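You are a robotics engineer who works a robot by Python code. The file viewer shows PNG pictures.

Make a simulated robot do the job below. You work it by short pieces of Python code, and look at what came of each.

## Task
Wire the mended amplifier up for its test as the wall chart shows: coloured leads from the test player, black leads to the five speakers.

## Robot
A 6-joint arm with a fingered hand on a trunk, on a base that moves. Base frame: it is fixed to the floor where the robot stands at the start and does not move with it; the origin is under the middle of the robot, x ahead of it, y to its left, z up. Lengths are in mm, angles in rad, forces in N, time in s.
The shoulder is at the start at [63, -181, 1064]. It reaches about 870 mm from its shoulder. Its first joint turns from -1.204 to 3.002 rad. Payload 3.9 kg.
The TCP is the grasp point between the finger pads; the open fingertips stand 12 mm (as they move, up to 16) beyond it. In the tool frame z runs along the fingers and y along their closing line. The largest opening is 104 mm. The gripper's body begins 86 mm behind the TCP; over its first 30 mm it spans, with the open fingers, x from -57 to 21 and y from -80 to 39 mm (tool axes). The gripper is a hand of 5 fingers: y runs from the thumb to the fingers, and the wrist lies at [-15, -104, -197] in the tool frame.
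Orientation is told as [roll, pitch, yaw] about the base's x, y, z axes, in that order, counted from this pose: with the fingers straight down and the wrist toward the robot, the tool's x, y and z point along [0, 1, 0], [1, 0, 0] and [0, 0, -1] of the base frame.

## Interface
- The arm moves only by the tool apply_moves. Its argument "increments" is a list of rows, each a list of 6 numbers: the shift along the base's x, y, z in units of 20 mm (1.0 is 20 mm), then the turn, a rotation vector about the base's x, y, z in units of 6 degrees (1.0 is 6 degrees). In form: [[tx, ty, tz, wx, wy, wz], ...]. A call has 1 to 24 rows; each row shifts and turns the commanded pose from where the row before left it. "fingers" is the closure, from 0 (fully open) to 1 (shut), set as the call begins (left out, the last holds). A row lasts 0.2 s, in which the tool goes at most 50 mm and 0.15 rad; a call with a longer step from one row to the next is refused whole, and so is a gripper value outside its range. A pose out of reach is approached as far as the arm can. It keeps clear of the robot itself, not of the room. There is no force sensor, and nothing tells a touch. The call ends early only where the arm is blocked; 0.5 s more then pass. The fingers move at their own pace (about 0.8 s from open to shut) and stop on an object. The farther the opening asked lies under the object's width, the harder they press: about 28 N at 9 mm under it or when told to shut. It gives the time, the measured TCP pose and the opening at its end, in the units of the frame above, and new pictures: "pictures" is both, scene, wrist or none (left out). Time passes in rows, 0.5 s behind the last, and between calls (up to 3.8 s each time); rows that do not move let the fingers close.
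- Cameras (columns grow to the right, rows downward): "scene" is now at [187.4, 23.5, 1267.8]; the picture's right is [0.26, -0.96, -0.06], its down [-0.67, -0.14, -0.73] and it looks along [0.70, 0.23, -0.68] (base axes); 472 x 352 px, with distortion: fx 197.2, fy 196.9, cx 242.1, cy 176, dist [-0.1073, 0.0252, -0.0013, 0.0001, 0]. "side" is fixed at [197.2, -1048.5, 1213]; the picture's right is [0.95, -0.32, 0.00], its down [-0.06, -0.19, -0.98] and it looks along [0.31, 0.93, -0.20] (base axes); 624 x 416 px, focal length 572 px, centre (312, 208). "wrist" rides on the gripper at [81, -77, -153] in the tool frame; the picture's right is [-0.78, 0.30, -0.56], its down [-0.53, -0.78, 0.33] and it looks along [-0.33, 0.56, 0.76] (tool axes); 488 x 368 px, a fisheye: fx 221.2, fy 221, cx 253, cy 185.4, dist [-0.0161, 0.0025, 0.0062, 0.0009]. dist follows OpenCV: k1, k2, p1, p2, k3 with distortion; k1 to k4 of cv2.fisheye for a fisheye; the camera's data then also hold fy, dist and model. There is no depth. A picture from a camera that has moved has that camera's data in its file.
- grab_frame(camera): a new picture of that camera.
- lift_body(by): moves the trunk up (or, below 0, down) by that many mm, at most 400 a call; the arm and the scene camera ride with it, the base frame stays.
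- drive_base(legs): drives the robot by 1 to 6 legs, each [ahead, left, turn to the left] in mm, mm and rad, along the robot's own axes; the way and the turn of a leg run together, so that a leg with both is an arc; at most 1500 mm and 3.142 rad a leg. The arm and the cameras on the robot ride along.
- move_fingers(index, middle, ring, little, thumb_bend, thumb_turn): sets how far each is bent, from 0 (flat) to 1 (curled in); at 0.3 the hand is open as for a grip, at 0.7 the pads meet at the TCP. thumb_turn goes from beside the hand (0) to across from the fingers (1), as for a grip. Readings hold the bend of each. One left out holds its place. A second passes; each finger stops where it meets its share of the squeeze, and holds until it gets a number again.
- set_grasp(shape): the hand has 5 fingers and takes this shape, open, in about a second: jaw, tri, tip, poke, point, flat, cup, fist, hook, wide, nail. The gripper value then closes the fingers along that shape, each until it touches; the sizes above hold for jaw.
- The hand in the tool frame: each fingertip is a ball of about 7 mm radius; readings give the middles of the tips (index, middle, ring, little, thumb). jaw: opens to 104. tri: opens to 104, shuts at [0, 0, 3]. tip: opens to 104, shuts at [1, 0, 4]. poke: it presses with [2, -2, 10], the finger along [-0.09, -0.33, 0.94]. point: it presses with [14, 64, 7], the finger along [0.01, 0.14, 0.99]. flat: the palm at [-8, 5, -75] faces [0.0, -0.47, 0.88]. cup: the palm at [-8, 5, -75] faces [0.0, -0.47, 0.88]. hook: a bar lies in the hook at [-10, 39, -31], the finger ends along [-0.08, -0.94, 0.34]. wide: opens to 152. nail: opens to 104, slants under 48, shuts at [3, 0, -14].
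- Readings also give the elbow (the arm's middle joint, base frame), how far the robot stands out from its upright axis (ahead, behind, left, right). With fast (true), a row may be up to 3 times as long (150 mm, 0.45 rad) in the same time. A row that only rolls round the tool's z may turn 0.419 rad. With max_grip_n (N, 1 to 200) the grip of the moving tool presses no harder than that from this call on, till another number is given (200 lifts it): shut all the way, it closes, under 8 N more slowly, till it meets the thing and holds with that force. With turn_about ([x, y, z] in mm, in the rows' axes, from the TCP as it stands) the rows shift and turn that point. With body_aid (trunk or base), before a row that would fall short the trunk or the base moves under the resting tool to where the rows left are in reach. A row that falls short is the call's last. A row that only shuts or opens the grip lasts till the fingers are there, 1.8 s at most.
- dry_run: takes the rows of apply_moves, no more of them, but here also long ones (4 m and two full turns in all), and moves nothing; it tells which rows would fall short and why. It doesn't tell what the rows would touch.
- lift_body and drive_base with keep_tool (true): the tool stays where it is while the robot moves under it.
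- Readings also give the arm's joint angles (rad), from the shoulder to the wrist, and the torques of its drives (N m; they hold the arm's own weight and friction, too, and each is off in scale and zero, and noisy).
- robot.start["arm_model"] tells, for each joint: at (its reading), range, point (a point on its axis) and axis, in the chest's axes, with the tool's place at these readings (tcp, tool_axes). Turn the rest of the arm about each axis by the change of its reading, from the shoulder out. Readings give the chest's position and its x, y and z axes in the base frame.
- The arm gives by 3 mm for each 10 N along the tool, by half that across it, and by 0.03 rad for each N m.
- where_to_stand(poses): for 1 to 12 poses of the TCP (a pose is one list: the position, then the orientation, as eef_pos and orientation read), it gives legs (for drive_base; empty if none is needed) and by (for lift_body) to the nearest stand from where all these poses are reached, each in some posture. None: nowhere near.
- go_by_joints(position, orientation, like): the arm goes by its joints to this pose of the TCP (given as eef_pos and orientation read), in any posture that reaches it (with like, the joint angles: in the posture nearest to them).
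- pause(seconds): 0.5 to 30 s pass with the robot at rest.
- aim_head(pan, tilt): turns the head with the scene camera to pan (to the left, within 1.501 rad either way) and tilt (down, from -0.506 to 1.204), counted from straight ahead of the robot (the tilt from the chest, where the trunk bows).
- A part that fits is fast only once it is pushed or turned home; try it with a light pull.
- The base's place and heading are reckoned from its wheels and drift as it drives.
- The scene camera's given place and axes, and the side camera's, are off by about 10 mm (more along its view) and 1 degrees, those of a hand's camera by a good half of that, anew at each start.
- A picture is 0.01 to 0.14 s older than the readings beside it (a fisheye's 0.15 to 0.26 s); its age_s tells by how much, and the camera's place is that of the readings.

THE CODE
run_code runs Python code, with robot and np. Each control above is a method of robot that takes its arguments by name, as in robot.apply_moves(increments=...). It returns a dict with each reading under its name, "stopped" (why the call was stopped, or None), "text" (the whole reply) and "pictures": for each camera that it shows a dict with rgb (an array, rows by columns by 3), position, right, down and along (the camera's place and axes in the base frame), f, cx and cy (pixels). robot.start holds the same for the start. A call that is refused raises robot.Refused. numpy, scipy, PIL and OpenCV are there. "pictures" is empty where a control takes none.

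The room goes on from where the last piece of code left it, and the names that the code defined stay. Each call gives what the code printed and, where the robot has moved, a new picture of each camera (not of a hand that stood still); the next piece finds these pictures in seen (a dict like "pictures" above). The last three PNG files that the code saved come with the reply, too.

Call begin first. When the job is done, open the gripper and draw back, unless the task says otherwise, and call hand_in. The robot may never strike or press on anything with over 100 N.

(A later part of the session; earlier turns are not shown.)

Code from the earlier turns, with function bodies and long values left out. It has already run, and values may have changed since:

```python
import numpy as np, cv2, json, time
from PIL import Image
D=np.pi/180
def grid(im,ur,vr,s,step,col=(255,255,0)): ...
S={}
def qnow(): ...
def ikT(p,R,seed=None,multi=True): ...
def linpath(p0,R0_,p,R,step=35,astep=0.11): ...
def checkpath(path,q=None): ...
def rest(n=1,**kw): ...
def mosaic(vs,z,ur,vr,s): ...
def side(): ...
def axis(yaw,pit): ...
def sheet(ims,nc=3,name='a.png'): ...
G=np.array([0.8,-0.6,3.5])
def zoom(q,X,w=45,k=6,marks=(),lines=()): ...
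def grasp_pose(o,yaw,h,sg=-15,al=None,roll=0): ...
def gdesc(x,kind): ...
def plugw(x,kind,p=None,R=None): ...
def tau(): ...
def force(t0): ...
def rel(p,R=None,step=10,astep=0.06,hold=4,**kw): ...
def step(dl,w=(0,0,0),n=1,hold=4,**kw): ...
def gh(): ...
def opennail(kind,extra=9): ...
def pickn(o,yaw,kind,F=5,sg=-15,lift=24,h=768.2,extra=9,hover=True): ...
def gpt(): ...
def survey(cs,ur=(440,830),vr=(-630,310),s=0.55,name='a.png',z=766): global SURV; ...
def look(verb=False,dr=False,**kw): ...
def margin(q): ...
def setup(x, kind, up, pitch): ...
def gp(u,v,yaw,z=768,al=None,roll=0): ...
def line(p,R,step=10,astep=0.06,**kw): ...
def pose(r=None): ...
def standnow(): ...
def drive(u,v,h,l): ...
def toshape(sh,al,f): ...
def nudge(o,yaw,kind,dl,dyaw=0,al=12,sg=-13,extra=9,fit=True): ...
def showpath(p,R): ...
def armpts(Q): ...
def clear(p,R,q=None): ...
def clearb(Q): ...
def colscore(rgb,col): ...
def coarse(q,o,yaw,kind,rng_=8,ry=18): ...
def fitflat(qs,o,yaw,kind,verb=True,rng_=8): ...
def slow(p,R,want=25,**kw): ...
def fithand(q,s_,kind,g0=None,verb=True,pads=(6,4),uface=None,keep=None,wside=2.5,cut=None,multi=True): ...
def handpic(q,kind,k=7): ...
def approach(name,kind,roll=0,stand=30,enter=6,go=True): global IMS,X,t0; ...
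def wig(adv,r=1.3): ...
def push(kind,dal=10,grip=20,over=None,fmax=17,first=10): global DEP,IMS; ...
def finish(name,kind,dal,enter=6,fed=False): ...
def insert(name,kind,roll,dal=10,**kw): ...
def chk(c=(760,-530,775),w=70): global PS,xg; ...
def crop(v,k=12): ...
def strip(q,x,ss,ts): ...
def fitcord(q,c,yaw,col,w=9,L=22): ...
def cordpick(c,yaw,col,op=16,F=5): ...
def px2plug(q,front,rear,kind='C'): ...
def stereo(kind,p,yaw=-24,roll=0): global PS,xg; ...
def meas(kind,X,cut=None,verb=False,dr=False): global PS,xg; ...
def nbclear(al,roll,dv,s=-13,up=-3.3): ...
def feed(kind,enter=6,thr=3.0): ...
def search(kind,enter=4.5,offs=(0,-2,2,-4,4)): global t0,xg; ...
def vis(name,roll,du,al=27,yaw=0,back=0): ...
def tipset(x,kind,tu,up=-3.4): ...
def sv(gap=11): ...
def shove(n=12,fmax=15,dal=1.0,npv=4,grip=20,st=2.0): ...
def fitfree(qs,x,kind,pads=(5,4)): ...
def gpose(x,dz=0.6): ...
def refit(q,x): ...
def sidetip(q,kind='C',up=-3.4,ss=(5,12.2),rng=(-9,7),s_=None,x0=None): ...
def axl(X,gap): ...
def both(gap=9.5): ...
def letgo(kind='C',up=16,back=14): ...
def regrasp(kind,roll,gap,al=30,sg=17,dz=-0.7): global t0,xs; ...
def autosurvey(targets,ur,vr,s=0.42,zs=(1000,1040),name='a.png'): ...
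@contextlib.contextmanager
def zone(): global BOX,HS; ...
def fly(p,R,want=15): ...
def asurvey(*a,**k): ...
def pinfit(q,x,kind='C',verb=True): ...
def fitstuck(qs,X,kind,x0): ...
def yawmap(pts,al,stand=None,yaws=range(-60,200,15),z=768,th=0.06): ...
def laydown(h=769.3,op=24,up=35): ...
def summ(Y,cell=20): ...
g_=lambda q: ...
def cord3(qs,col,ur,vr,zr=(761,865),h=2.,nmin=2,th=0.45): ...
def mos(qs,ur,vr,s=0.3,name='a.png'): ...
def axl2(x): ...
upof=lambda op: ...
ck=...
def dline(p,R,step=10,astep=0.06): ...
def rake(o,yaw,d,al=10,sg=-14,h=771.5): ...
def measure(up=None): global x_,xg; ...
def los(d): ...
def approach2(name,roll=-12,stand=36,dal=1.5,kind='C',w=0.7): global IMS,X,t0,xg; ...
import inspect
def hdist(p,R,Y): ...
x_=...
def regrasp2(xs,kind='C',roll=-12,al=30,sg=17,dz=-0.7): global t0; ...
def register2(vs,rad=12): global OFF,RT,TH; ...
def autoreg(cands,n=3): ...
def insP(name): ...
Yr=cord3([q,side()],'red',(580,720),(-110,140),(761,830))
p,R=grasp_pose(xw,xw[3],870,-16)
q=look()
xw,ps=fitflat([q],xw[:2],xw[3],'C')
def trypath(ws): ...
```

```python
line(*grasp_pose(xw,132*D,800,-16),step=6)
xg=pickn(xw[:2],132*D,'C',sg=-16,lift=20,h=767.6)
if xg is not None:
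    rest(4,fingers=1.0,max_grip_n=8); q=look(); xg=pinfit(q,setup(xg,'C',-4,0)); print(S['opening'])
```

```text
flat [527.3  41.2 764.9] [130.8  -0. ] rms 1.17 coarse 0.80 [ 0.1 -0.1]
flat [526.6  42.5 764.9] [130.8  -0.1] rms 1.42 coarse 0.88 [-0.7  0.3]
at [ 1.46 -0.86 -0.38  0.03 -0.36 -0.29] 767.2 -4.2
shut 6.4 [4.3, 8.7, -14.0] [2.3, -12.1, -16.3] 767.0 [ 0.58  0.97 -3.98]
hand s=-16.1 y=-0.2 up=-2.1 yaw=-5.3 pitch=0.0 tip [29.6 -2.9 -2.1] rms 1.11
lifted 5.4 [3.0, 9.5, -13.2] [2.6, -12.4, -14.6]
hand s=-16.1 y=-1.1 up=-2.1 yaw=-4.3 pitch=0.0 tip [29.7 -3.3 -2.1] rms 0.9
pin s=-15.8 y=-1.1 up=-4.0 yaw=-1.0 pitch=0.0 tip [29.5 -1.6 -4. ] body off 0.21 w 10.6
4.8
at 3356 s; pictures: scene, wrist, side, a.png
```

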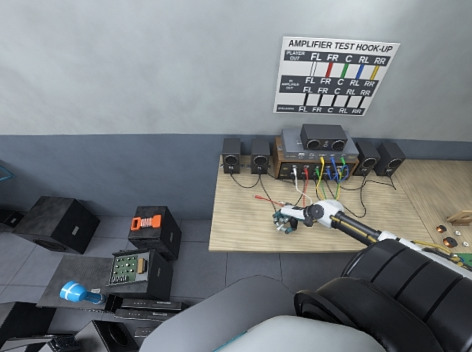

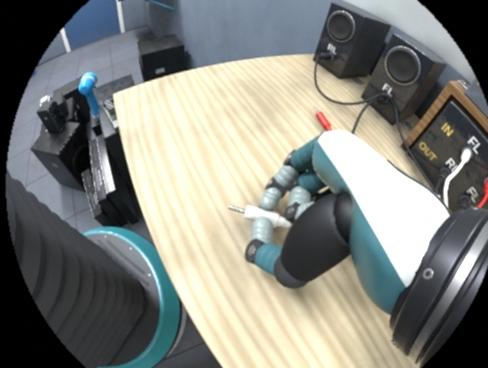

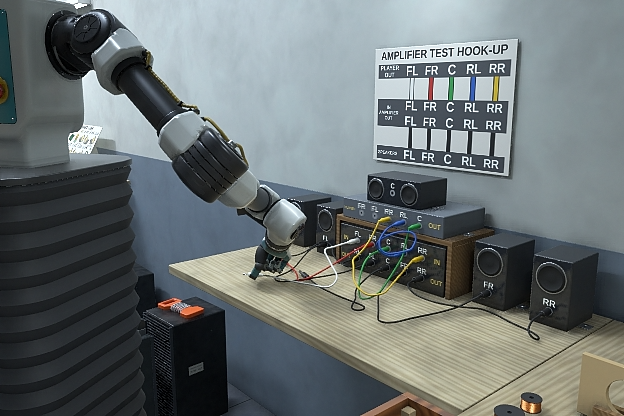

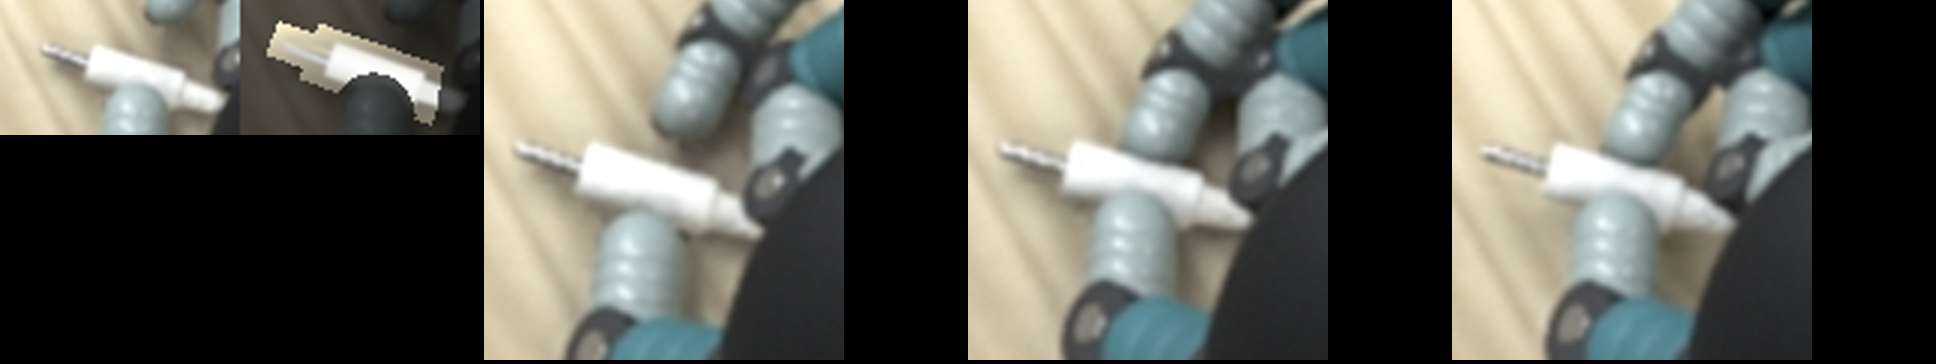

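```python
ims=[]
for a in ((535,5,100,795,27,0),(535,-25,65,805,27,0),(545,-50,30,830,27,-5)):
    line(*gp(*a),step=8,astep=0.05); s_=side(); ims.append(zoom(s_,np.array([630,-40,810]),75,4)); print(S['opening'])
q=look(); xg=pinfit(q,setup(xg,'C',-4,0)); ims.append(handpic(q,'C',6)); sheet(ims,3)
```

```text
4.5
4.4
4.4
pin s=-16.3 y=-1.5 up=-4.0 yaw=-2.7 pitch=0.0 tip [29.9 -2.9 -4. ] body off -0.01 w 11.4
at 3366 s; pictures: scene, wrist, side, a.png
```

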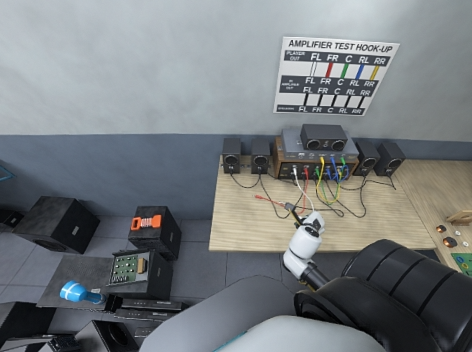

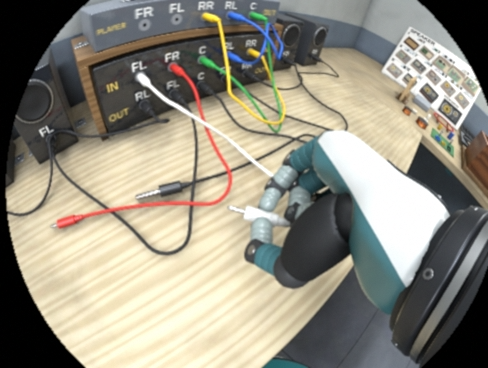

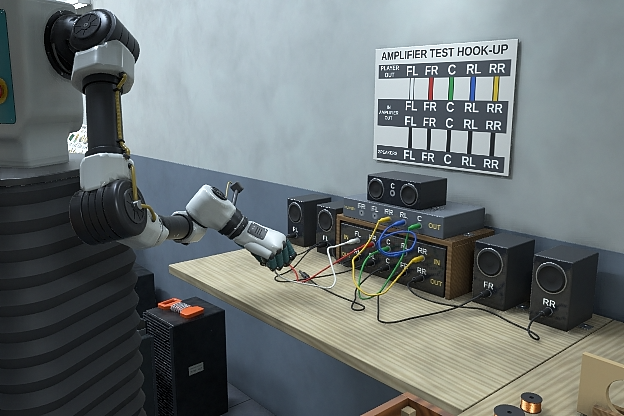

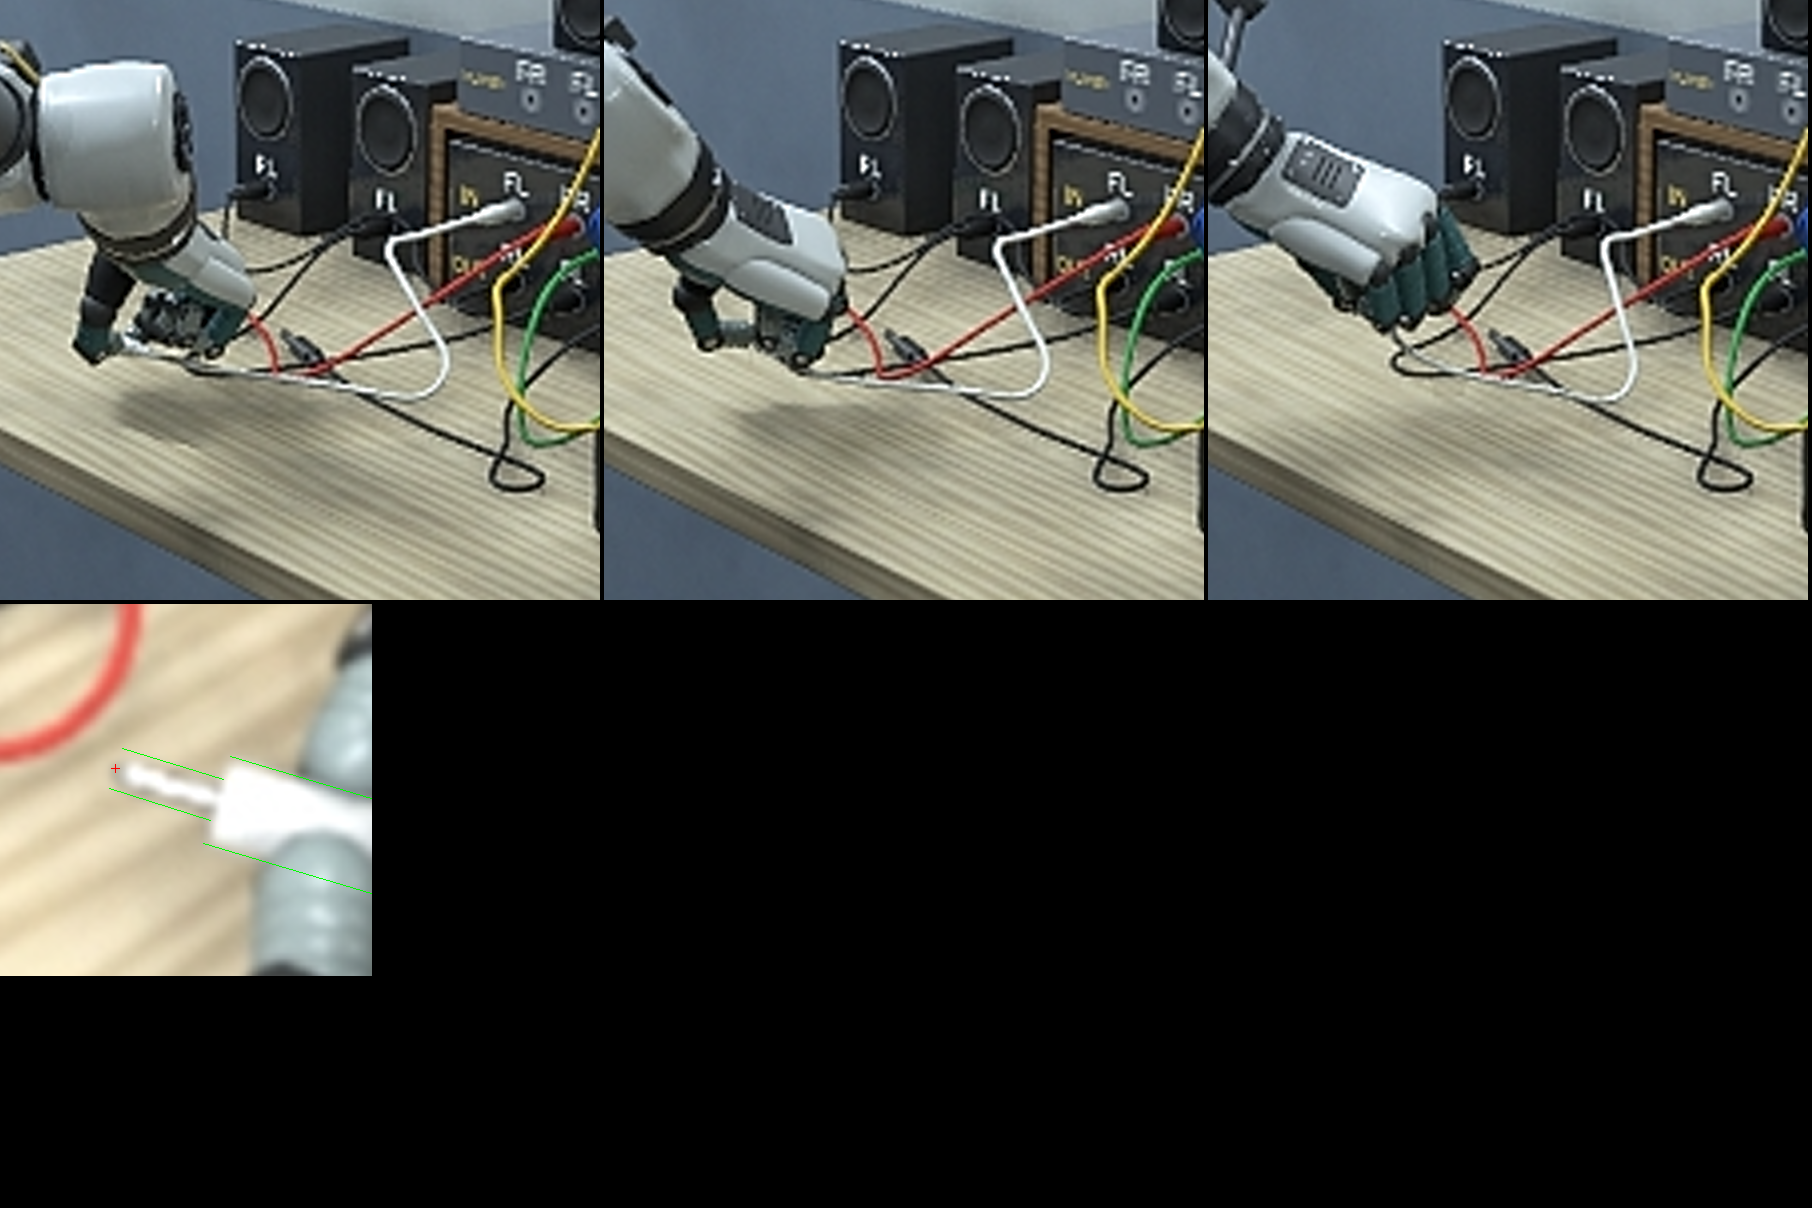

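```python
yawmap([(540,-50),(540,-90),(550,-120),(530,-20)],27,None,range(0,130,10))
print(trypath([gp(540,-70,55,790),gp(540,-70,55,768)]))
```

```text
(540, -50) ########....# [  0 120]
(540, -90) #######.....# [  0 120]
(550, -120) #######....## [  0 120]
(530, -20) ...########## [ 30 120]
{'ok': True, 'clear': (24.8, 16), 'margin': 0.27, 'jump': 0.08} [-0.76  0.62  1.81 -0.45 -0.63  2.16]
{'ok': True, 'clear': (2.8, 16), 'margin': 0.42, 'jump': 0.04} [-0.71  0.55  1.73 -0.48 -0.57  2.13]
True
at 3366 s; pictures: none, as the robot has not moved
```

```python
line(*gp(535,-55,48,785,27,0),step=8); laydown(h=769.6,op=22,up=28); rest(3); q=look()
xw,ps=fitflat([q],np.array([535,-55])+16*axis(46*D,0)[:2],46*D,'C',rng_=14)
sheet([zoom(q,gpt(),110,3),zoom(side(),np.array([630,-60,810]),75,4)],2)
```

```text
flat [540.1 -42.5 764.9] [26.4  0. ] rms 0.97 coarse 0.69 [-0. -2.]
at 3376 s; pictures: scene, wrist, side, a.png
```

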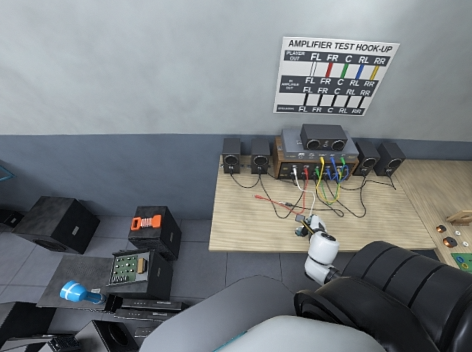

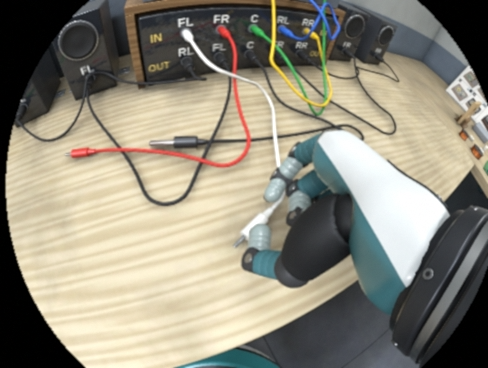

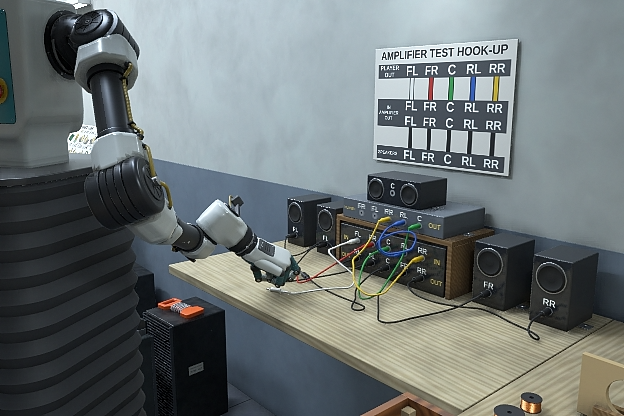

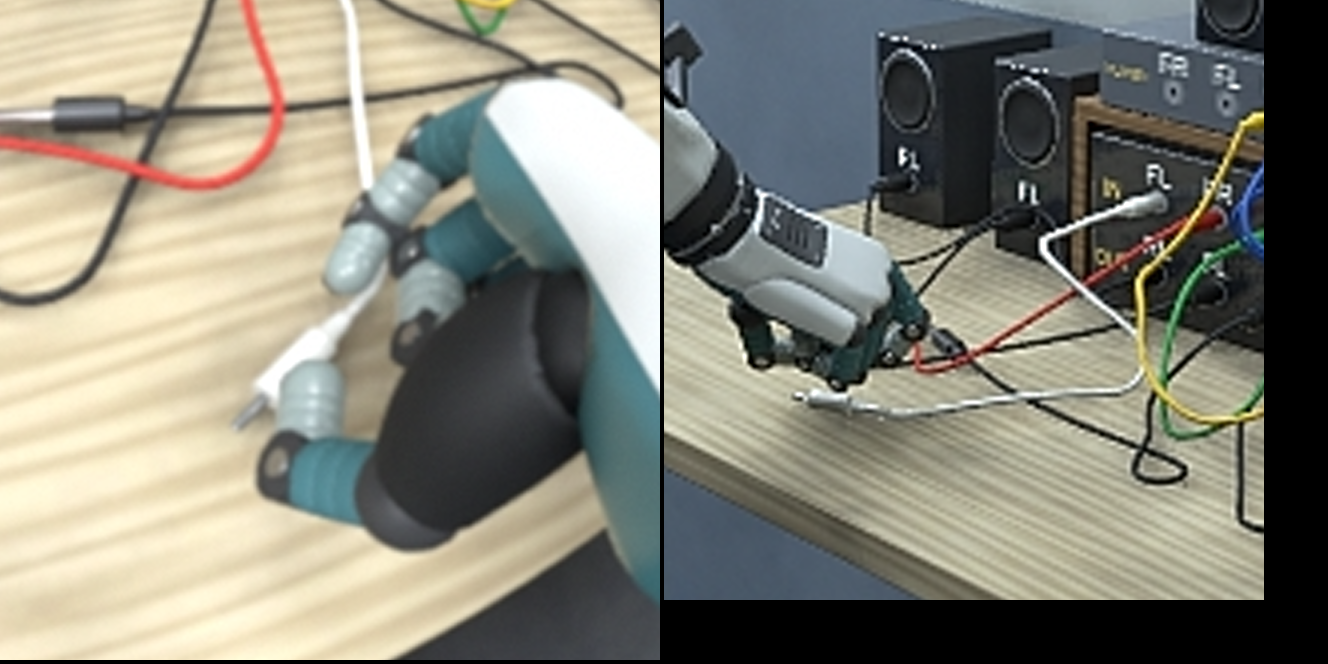

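```python
ur=(450,760);vr=(-220,60)
Image.fromarray(grid(mosaic([q],765,ur,vr,0.33),ur,vr,0.33,50,(255,0,255))).save('a.png')
```

```text
at 3376 s; pictures: a.png
```

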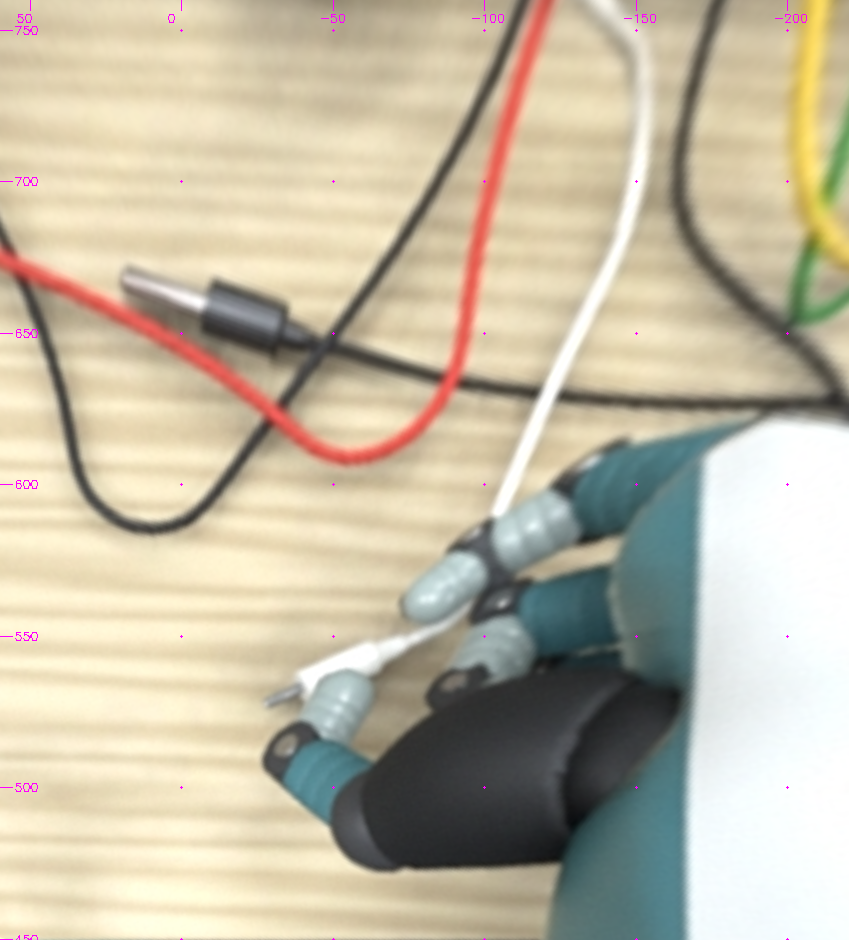

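```python
xw,ps=fitflat([q],(533,-40),112*D,'C')
st=standnow()
for l in (224,200,180):
    print(l); yawmap([(540,-55),(535,-20),(535,10)],27,(st[0],st[1],st[2],l),range(60,140,5))
for h in (767.7,795):
    qq=ikT(*grasp_pose(xw,xw[3],h,-16)); print(qq if qq is None else (qq.round(2),margin(qq)))
```

```text
flat [533.6 -39.8 764.9] [114.5   0. ] rms 0.79 coarse 0.87 [-0.4  0.2]
224
(540, -55) ####.......##### [ 60 135]
(535, -20) ################ [ 60 135]
(535, 10) ################ [ 60 135]
200
(540, -55) ####........#### [ 60 135]
(535, -20) #######.....#### [ 60 135]
(535, 10) ################ [ 60 135]
180
(540, -55) ####........#### [ 60 135]
(535, -20) ######.......### [ 60 135]
(535, 10) ################ [ 60 135]
(array([-0.66,  1.02,  1.68,  1.77, -0.32, -0.33]), 0.31723896524605727)
(array([-0.77,  1.19,  1.77,  1.92, -0.18, -0.33]), 0.18396472809948744)
at 3376 s; pictures: none, as the robot has not moved
```

```python
ws=[gp(535,-10,55,810),gp(535,10,115,805),grasp_pose(xw,xw[3],794,-16)]
if trypath(ws+[grasp_pose(xw,xw[3],767.7,-16),grasp_pose(xw,xw[3],788,-16),gp(530,0,110,795),gp(535,-25,65,805),gp(545,-50,30,830,27,-5)]):
    for w in ws: line(*w,step=8,astep=0.05)
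    print(qnow().round(2))
    xg=pickn(xw[:2],xw[3],'C',sg=-16,lift=16,h=767.9)
    if xg is not None:
        rest(4,fingers=1.0,max_grip_n=8); q=look(); xg=pinfit(q,setup(xg,'C',-4,0)); print(S['opening'])
```

```text
{'ok': True, 'clear': (34.6, 16), 'margin': 0.31, 'jump': 0.06} [-0.66  0.42  1.96 -0.4  -0.79  1.86]
{'ok': True, 'clear': (39.8, 16), 'margin': 0.33, 'jump': 0.18} [-0.67  0.94  1.91  1.08 -0.36  0.31]
{'ok': True, 'clear': (28.8, 16), 'margin': 0.19, 'jump': 0.28} [-0.77  1.18  1.77  1.92 -0.19 -0.34]
{'ok': True, 'clear': (2.5, 16), 'margin': 0.24, 'jump': 0.08} [-0.66  1.02  1.68  1.78 -0.32 -0.34]
{'ok': True, 'clear': (12.6, 16), 'margin': 0.22, 'jump': 0.06} [-0.74  1.14  1.75  1.86 -0.22 -0.31]
{'ok': True, 'clear': (24.2, 16), 'margin': 0.21, 'jump': 0.28} [-0.7   0.88  1.9   0.92 -0.32  0.46]
{'ok': True, 'clear': (30.6, 16), 'margin': 0.3, 'jump': 0.17} [-0.74  0.57  1.91 -0.34 -0.6   1.88]
{'ok': True, 'clear': (42.2, 16), 'margin': 0.23, 'jump': 0.06} [-0.57  0.32  1.95 -0.6  -1.15  2.12]
[-0.8   1.24  1.77  2.12 -0.16 -0.5 ]
flat [534.2 -38.6 764.9] [115.5   0. ] rms 1.06 coarse 0.83 [-0.3 -0.8]
flat [534.9 -38.6 764.9] [111.9   0. ] rms 1.32 coarse 0.90 [-0.4  1. ]
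at [-0.55  0.34  0.15  0.19 -0.21  0.29] 768.0 -3.3
shut 4.9 [3.9, 7.6, -13.6] [2.0, -12.0, -15.1] 768.4 [ 1.59  2.11 -5.4 ]
hand s=-16.2 y=-0.2 up=-3.5 yaw=-7.2 pitch=0.0 tip [29.6 -3.9 -3.5] rms 1.14
lifted 5.0 [3.6, 8.3, -13.4] [2.0, -12.0, -15.1]
hand s=-15.9 y=-0.6 up=-3.5 yaw=-7.0 pitch=0.0 tip [29.3 -4.2 -3.5] rms 0.86
pin s=-16.7 y=-0.0 up=-4.0 yaw=-3.3 pitch=0.0 tip [30.3 -1.8 -4. ] body off 0.13 w 10.9
4.4
at 3396 s; pictures: scene, wrist, side, a.png
```

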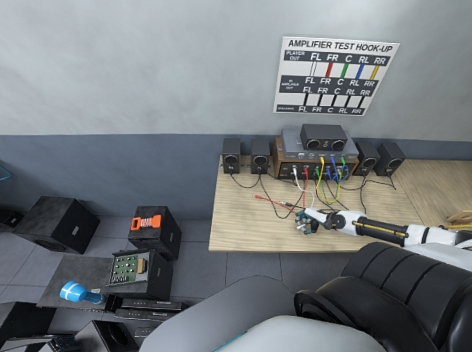

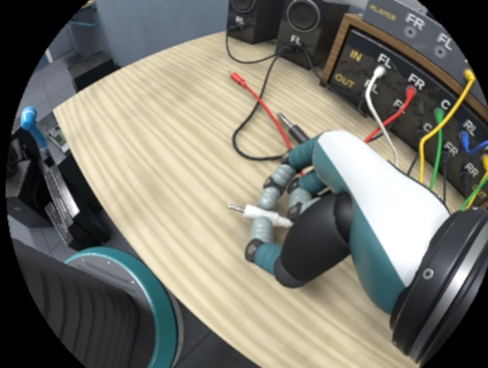

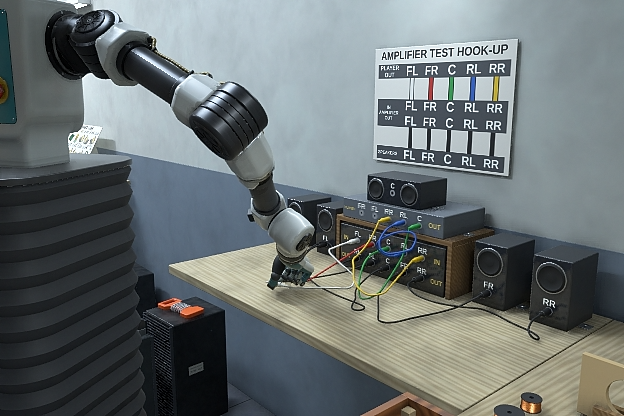

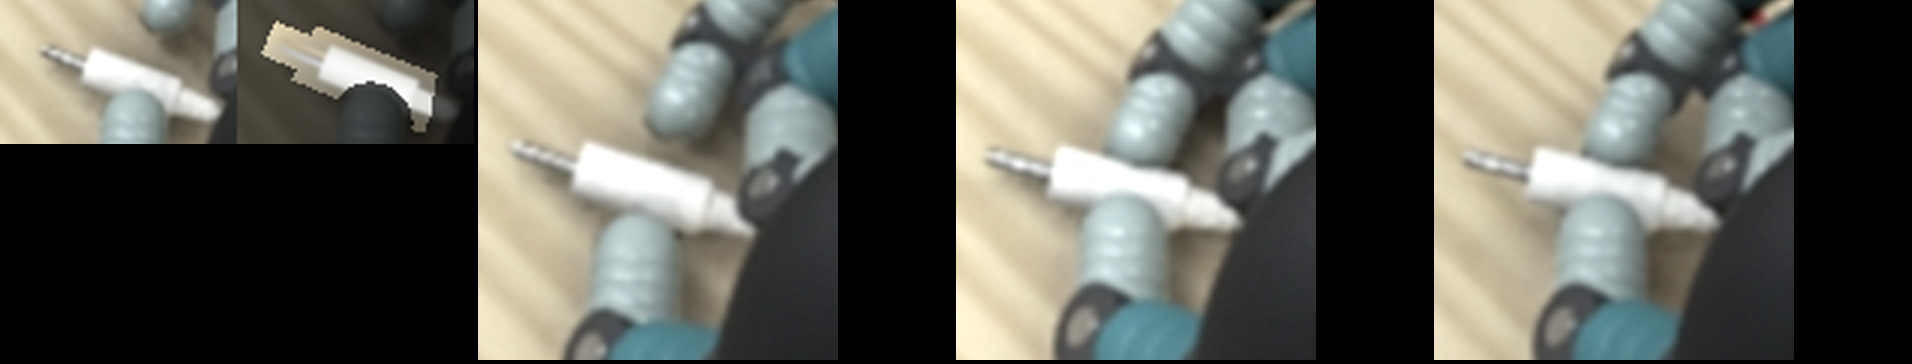

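```python
look(); step([0,0,769.5-gh()],n=3); opennail('C',9); step([0,0,4],n=1); q=look()
xw,ps=fitflat([q],xw[:2],xw[3],'C'); p,R=grasp_pose(xw,xw[3],771,-16); rel(p,R,step=4); q=look(); t0=tau(); log=[]
for k in range(7):
    step([0,0,-1.0],hold=3); F=force(t0); log.append('%.1f:%.1f'%(pose()[0][2]+(pose()[1]@G)[2],F[2]))
    if F[2]<-6: break
print(log,gh(),S['fingertips'][0],S['fingertips'][4]); q=look(); ims=[zoom(q,gpt(),45,4),zoom(side(),gpt(),30,6)]; sheet(ims,2)
```

```text
flat [533.8 -39.1 764.9] [118.5   0. ] rms 1.23 coarse 0.91 [-0.7 -0.3]
['771.3:2.3', '769.9:3.0', '767.9:1.1', '766.0:2.8', '765.6:-2.5', '765.5:-5.1', '767.5:-6.9'] 764.5 [2.4, 15.6, -14.8] [3.7, -17.6, -16.2]
at 3410 s; pictures: scene, wrist, side, a.png
```

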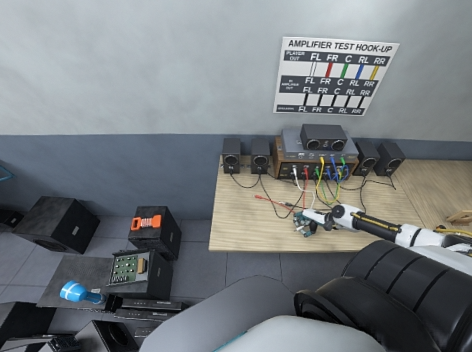

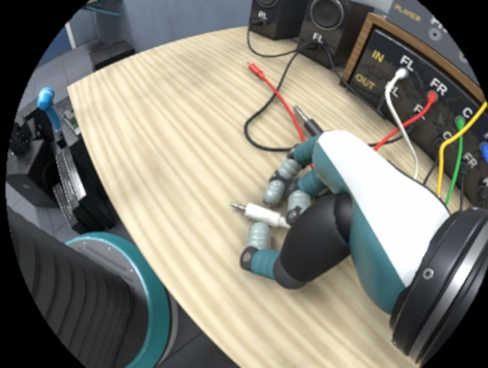

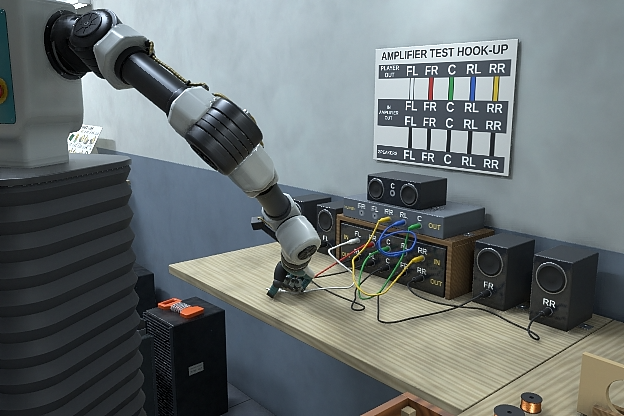

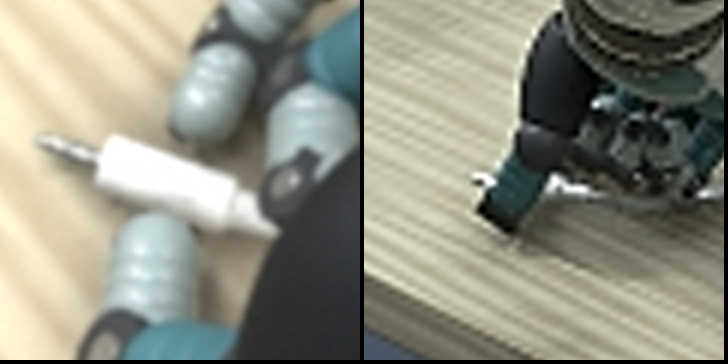

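```python
rest(7,fingers=1.0,max_grip_n=5); rest(3); print('shut',S['opening'],S['fingertips'][0],S['fingertips'][4],force(t0).round(1)); ims=[zoom(look(),gpt(),45,4)]
step([0,0,18],n=4); print('lifted',S['opening'],S['fingertips'][0],S['fingertips'][4]); ims.append(zoom(look(),gpt(),45,4))
rest(4,fingers=1.0,max_grip_n=8); q=look(); xg=pinfit(q,setup(xg,'C',-4,0)); print(S['opening']); ims.append(handpic(q,'C',6)); sheet(ims,3)
```

```text
shut 7.8 [4.3, 9.5, -14.9] [4.1, -12.1, -15.8] [-0.3 -1.2 -6.2]
lifted 6.0 [4.2, 8.8, -13.4] [1.9, -13.4, -15.0]
pin s=-15.5 y=0.5 up=-4.0 yaw=-9.1 pitch=-0.0 tip [28.9 -4.1 -4. ] body off -0.03 w 10.8
5.4
at 3415 s; pictures: scene, wrist, side, a.png
```

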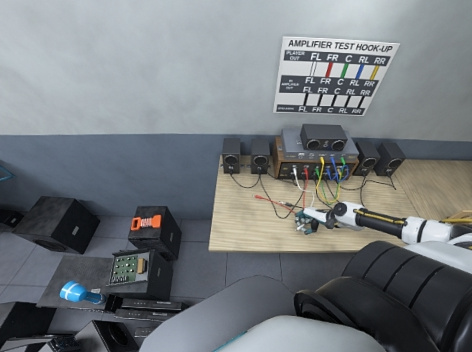

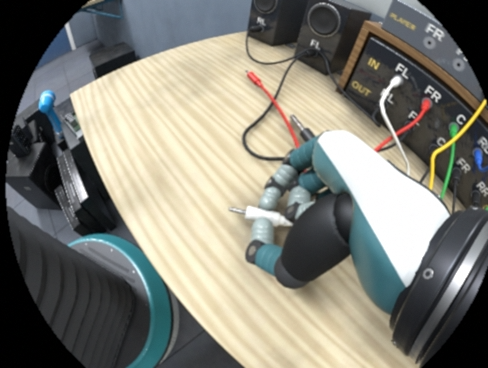

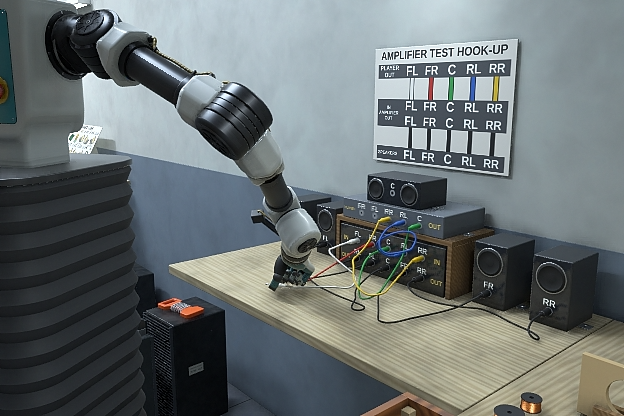

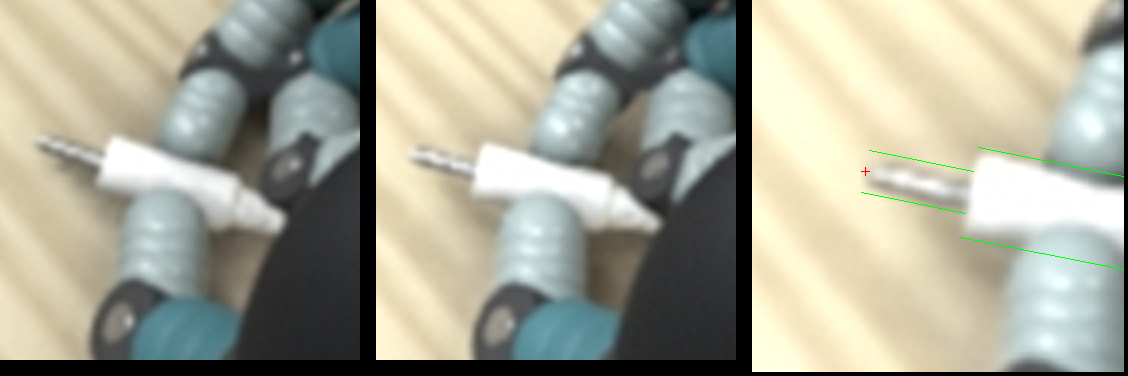

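```python
ims=[]
for a in ((530,0,110,795),(535,-25,65,805),(545,-50,30,835,27,-5),(570,-70,8,890,27,-10),(620,-95,-10,930,27,-10)):
    line(*gp(*a),step=8,astep=0.05); print(S['opening'],end=' ')
s_=side(); Image.fromarray(np.array(zoom(s_,np.array([660,-90,860]),85,5))).save('b.png')
line(*gp(705,-108,-23,932,27,-10)); measure()
```

```text
5.4 5.5 5.5 5.2 4.9 loc vs reading [ 0.2 -0.3  0.4] 1 4.9 -5.7
pin s=-15.6 y=-0.9 up=-5.7 yaw=0.7 pitch=2.0 tip [29.5 -0.6 -4.7] body off 0.26 w 9.9
side: tip up 1.3 contrast 205/41 s=-14.8 y=-1.0 up=-5.6 yaw=-5.3 pitch=14.4 tip [28.8 -3.5  1.3]
at 3434 s; pictures: scene, wrist, side, b.png, a.png
```

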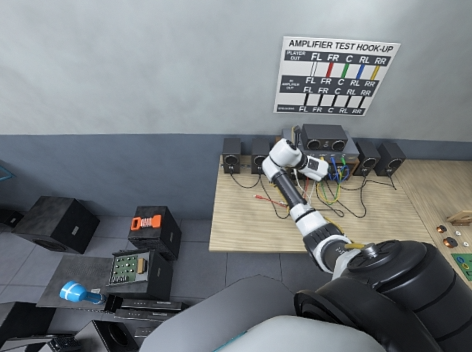

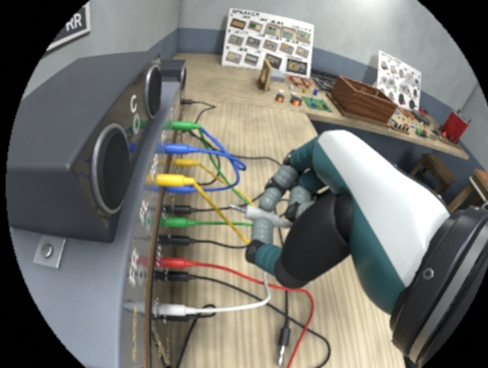

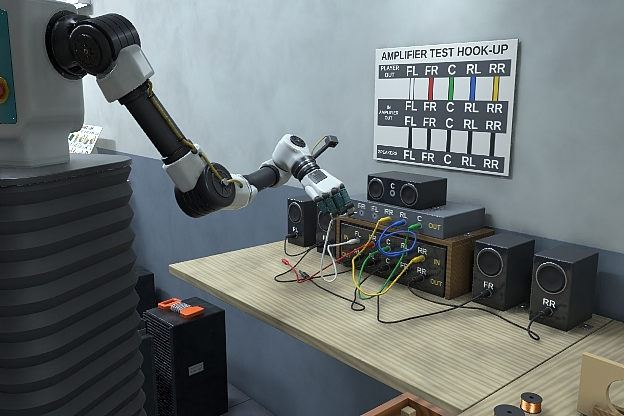

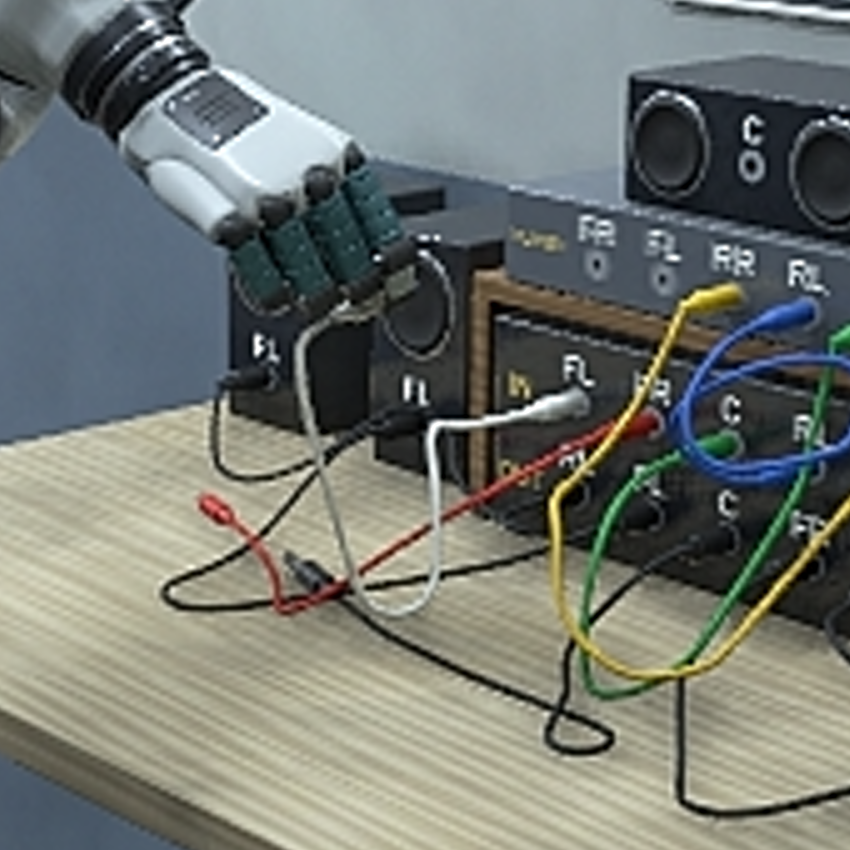

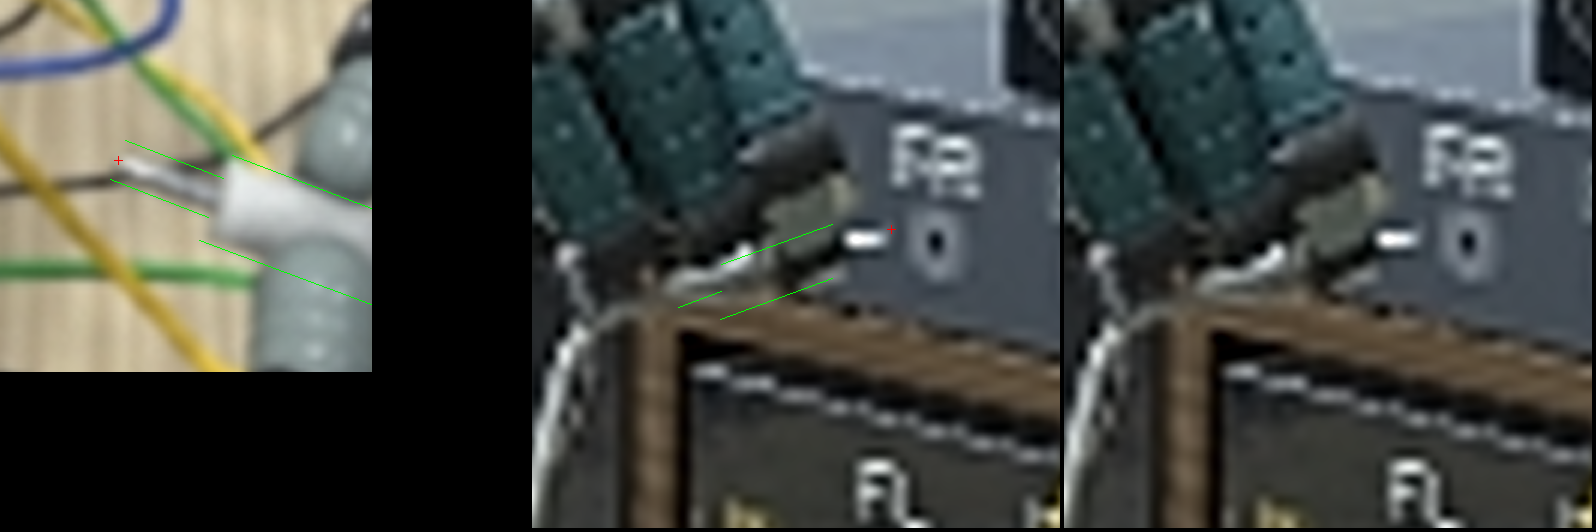

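```python
def multi(up,tp,n=4,dl=(0.3,0,0.6)):
    global xg,x_
    ims=[]; tips=[]
    for k in range(n):
        rest(2); q=look(); xg=pinfit(q,tipset(xg,'C',tp,up),verb=False); s_=side(); x_,im=sidetip(q,up=up,s_=s_); t_,a_=plugw(x_,'C'); x3=tipset(x_,'C',tp,up)
        ims.append(zoom(s_,t_-a_*22,17,13,[plugw(x3,'C')[0]],axl2(x3))); ims.append(zoom(s_,t_-a_*22,17,13))
        if k<n-1: step(list(dl),hold=2)
    sheet(ims,4); print(S['opening'])
step([-3,0,0.5]); multi(-4.7,0.5)
```

```text
side: tip up -0.4 contrast 191/44 s=-15.3 y=-1.7 up=-4.7 yaw=-1.7 pitch=8.6 tip [29.3 -2.5 -0.4]
side: tip up -0.6 contrast 175/49 s=-15.5 y=-1.7 up=-4.7 yaw=-1.4 pitch=8.2 tip [29.6 -2.4 -0.6]
side: tip up 1.4 contrast 189/42 s=-15.7 y=-1.6 up=-4.7 yaw=-3.3 pitch=12.1 tip [29.6 -3.3  1.4]
side: tip up 0.3 contrast 182/52 s=-15.5 y=-1.8 up=-4.7 yaw=-1.9 pitch=10.0 tip [29.5 -2.8  0.3]
4.9
at 3439 s; pictures: scene, wrist, side, a.png
```

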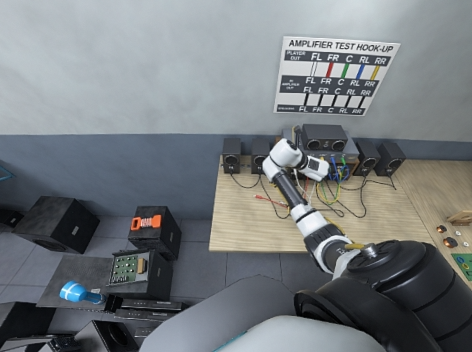

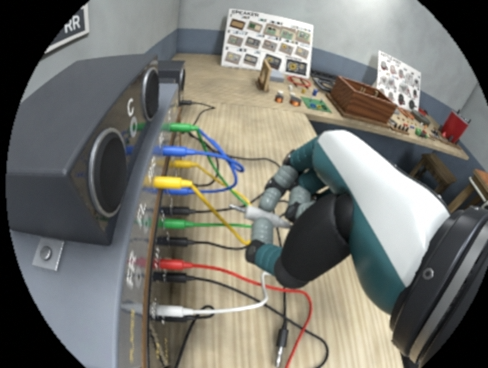

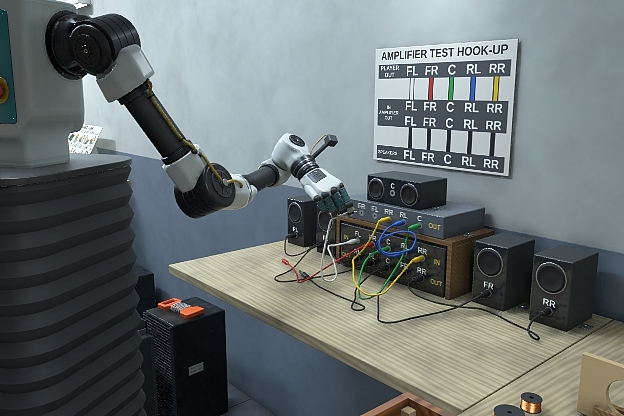

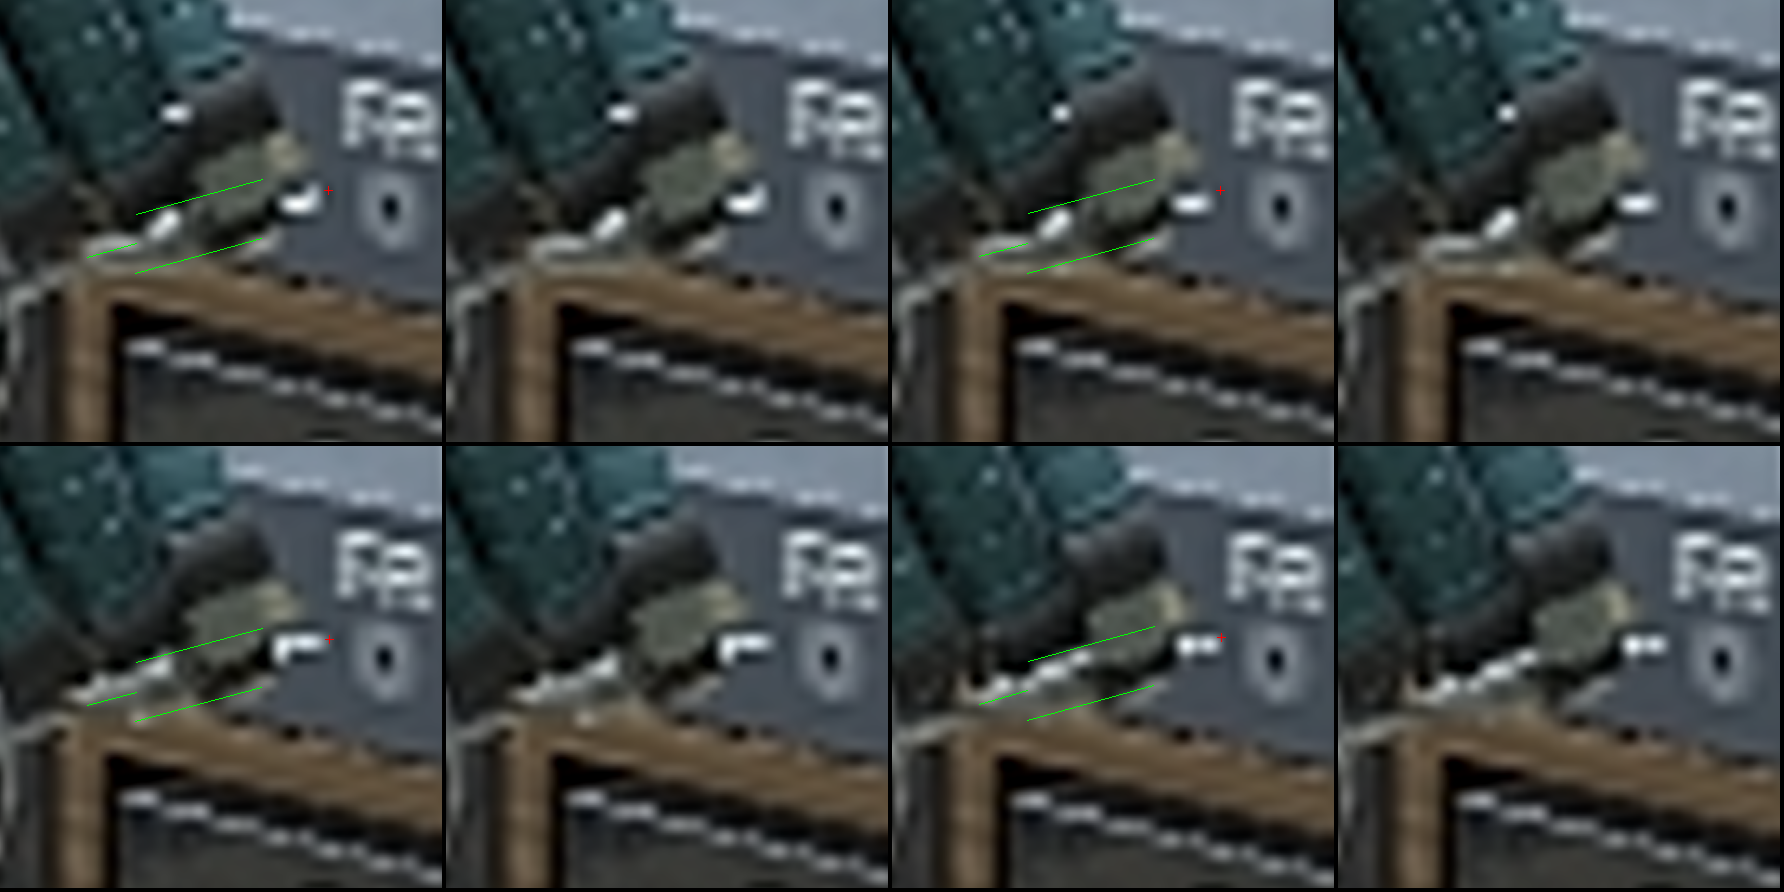

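```python
xg=tipset(x_,'C',0.0,-4.9); print(gdesc(xg,'C'))
approach2('plFL',roll=-12,dal=2)
```

```text
s=-15.5 y=-1.7 up=-4.9 yaw=-1.8 pitch=9.7 tip [29.5 -2.6 -0. ]
clearance at 6 mm [67. 21. 13.]
pin s=-14.8 y=-1.9 up=-4.9 yaw=-1.1 pitch=9.7 tip [28.9 -2.5 -0.1] body off -0.10 w 11.1
cz -0.7 1 [-37.42  -0.76  -0.74] [ 1.   -0.02  0.04]
cz -0.7 1 False [-29.95   0.17  -0.01] [1.   0.01 0.03]
[-11.   0.   0.] 0
[-4.  0.  0.] 0
cz -0.7 4.9
at 3446 s; pictures: scene, wrist, side, a.png
```

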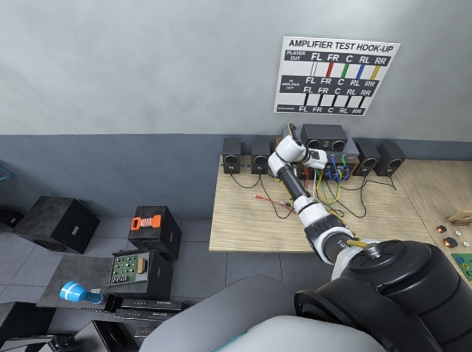

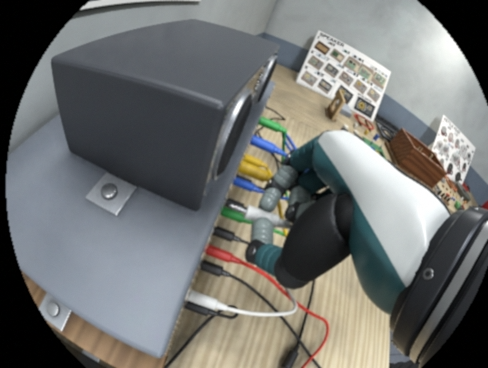

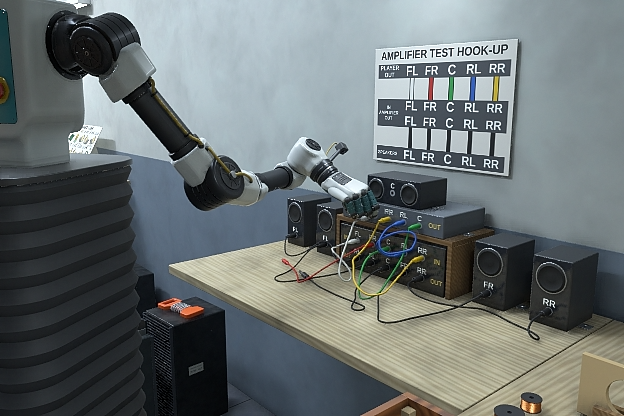

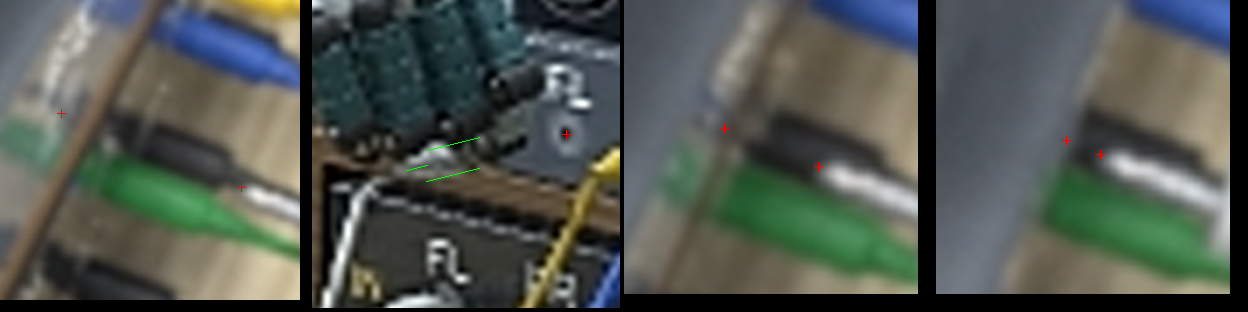

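```python
ok=feed('C',5.5,thr=2.4); both(); print(ok,S['opening'])
```

```text
feed -0.5:[ 0.4 -0.4  0.1] 1.1:[-0.3  0.7  0.3] 2.7:[ 1.3 -0.5 -0.2] 4.3:[ 2.1 -0.   0. ] 5.9:[ 3.3 -0.3  0.2]
False 4.8
at 3451 s; pictures: scene, wrist, side, a.png, b.png
```

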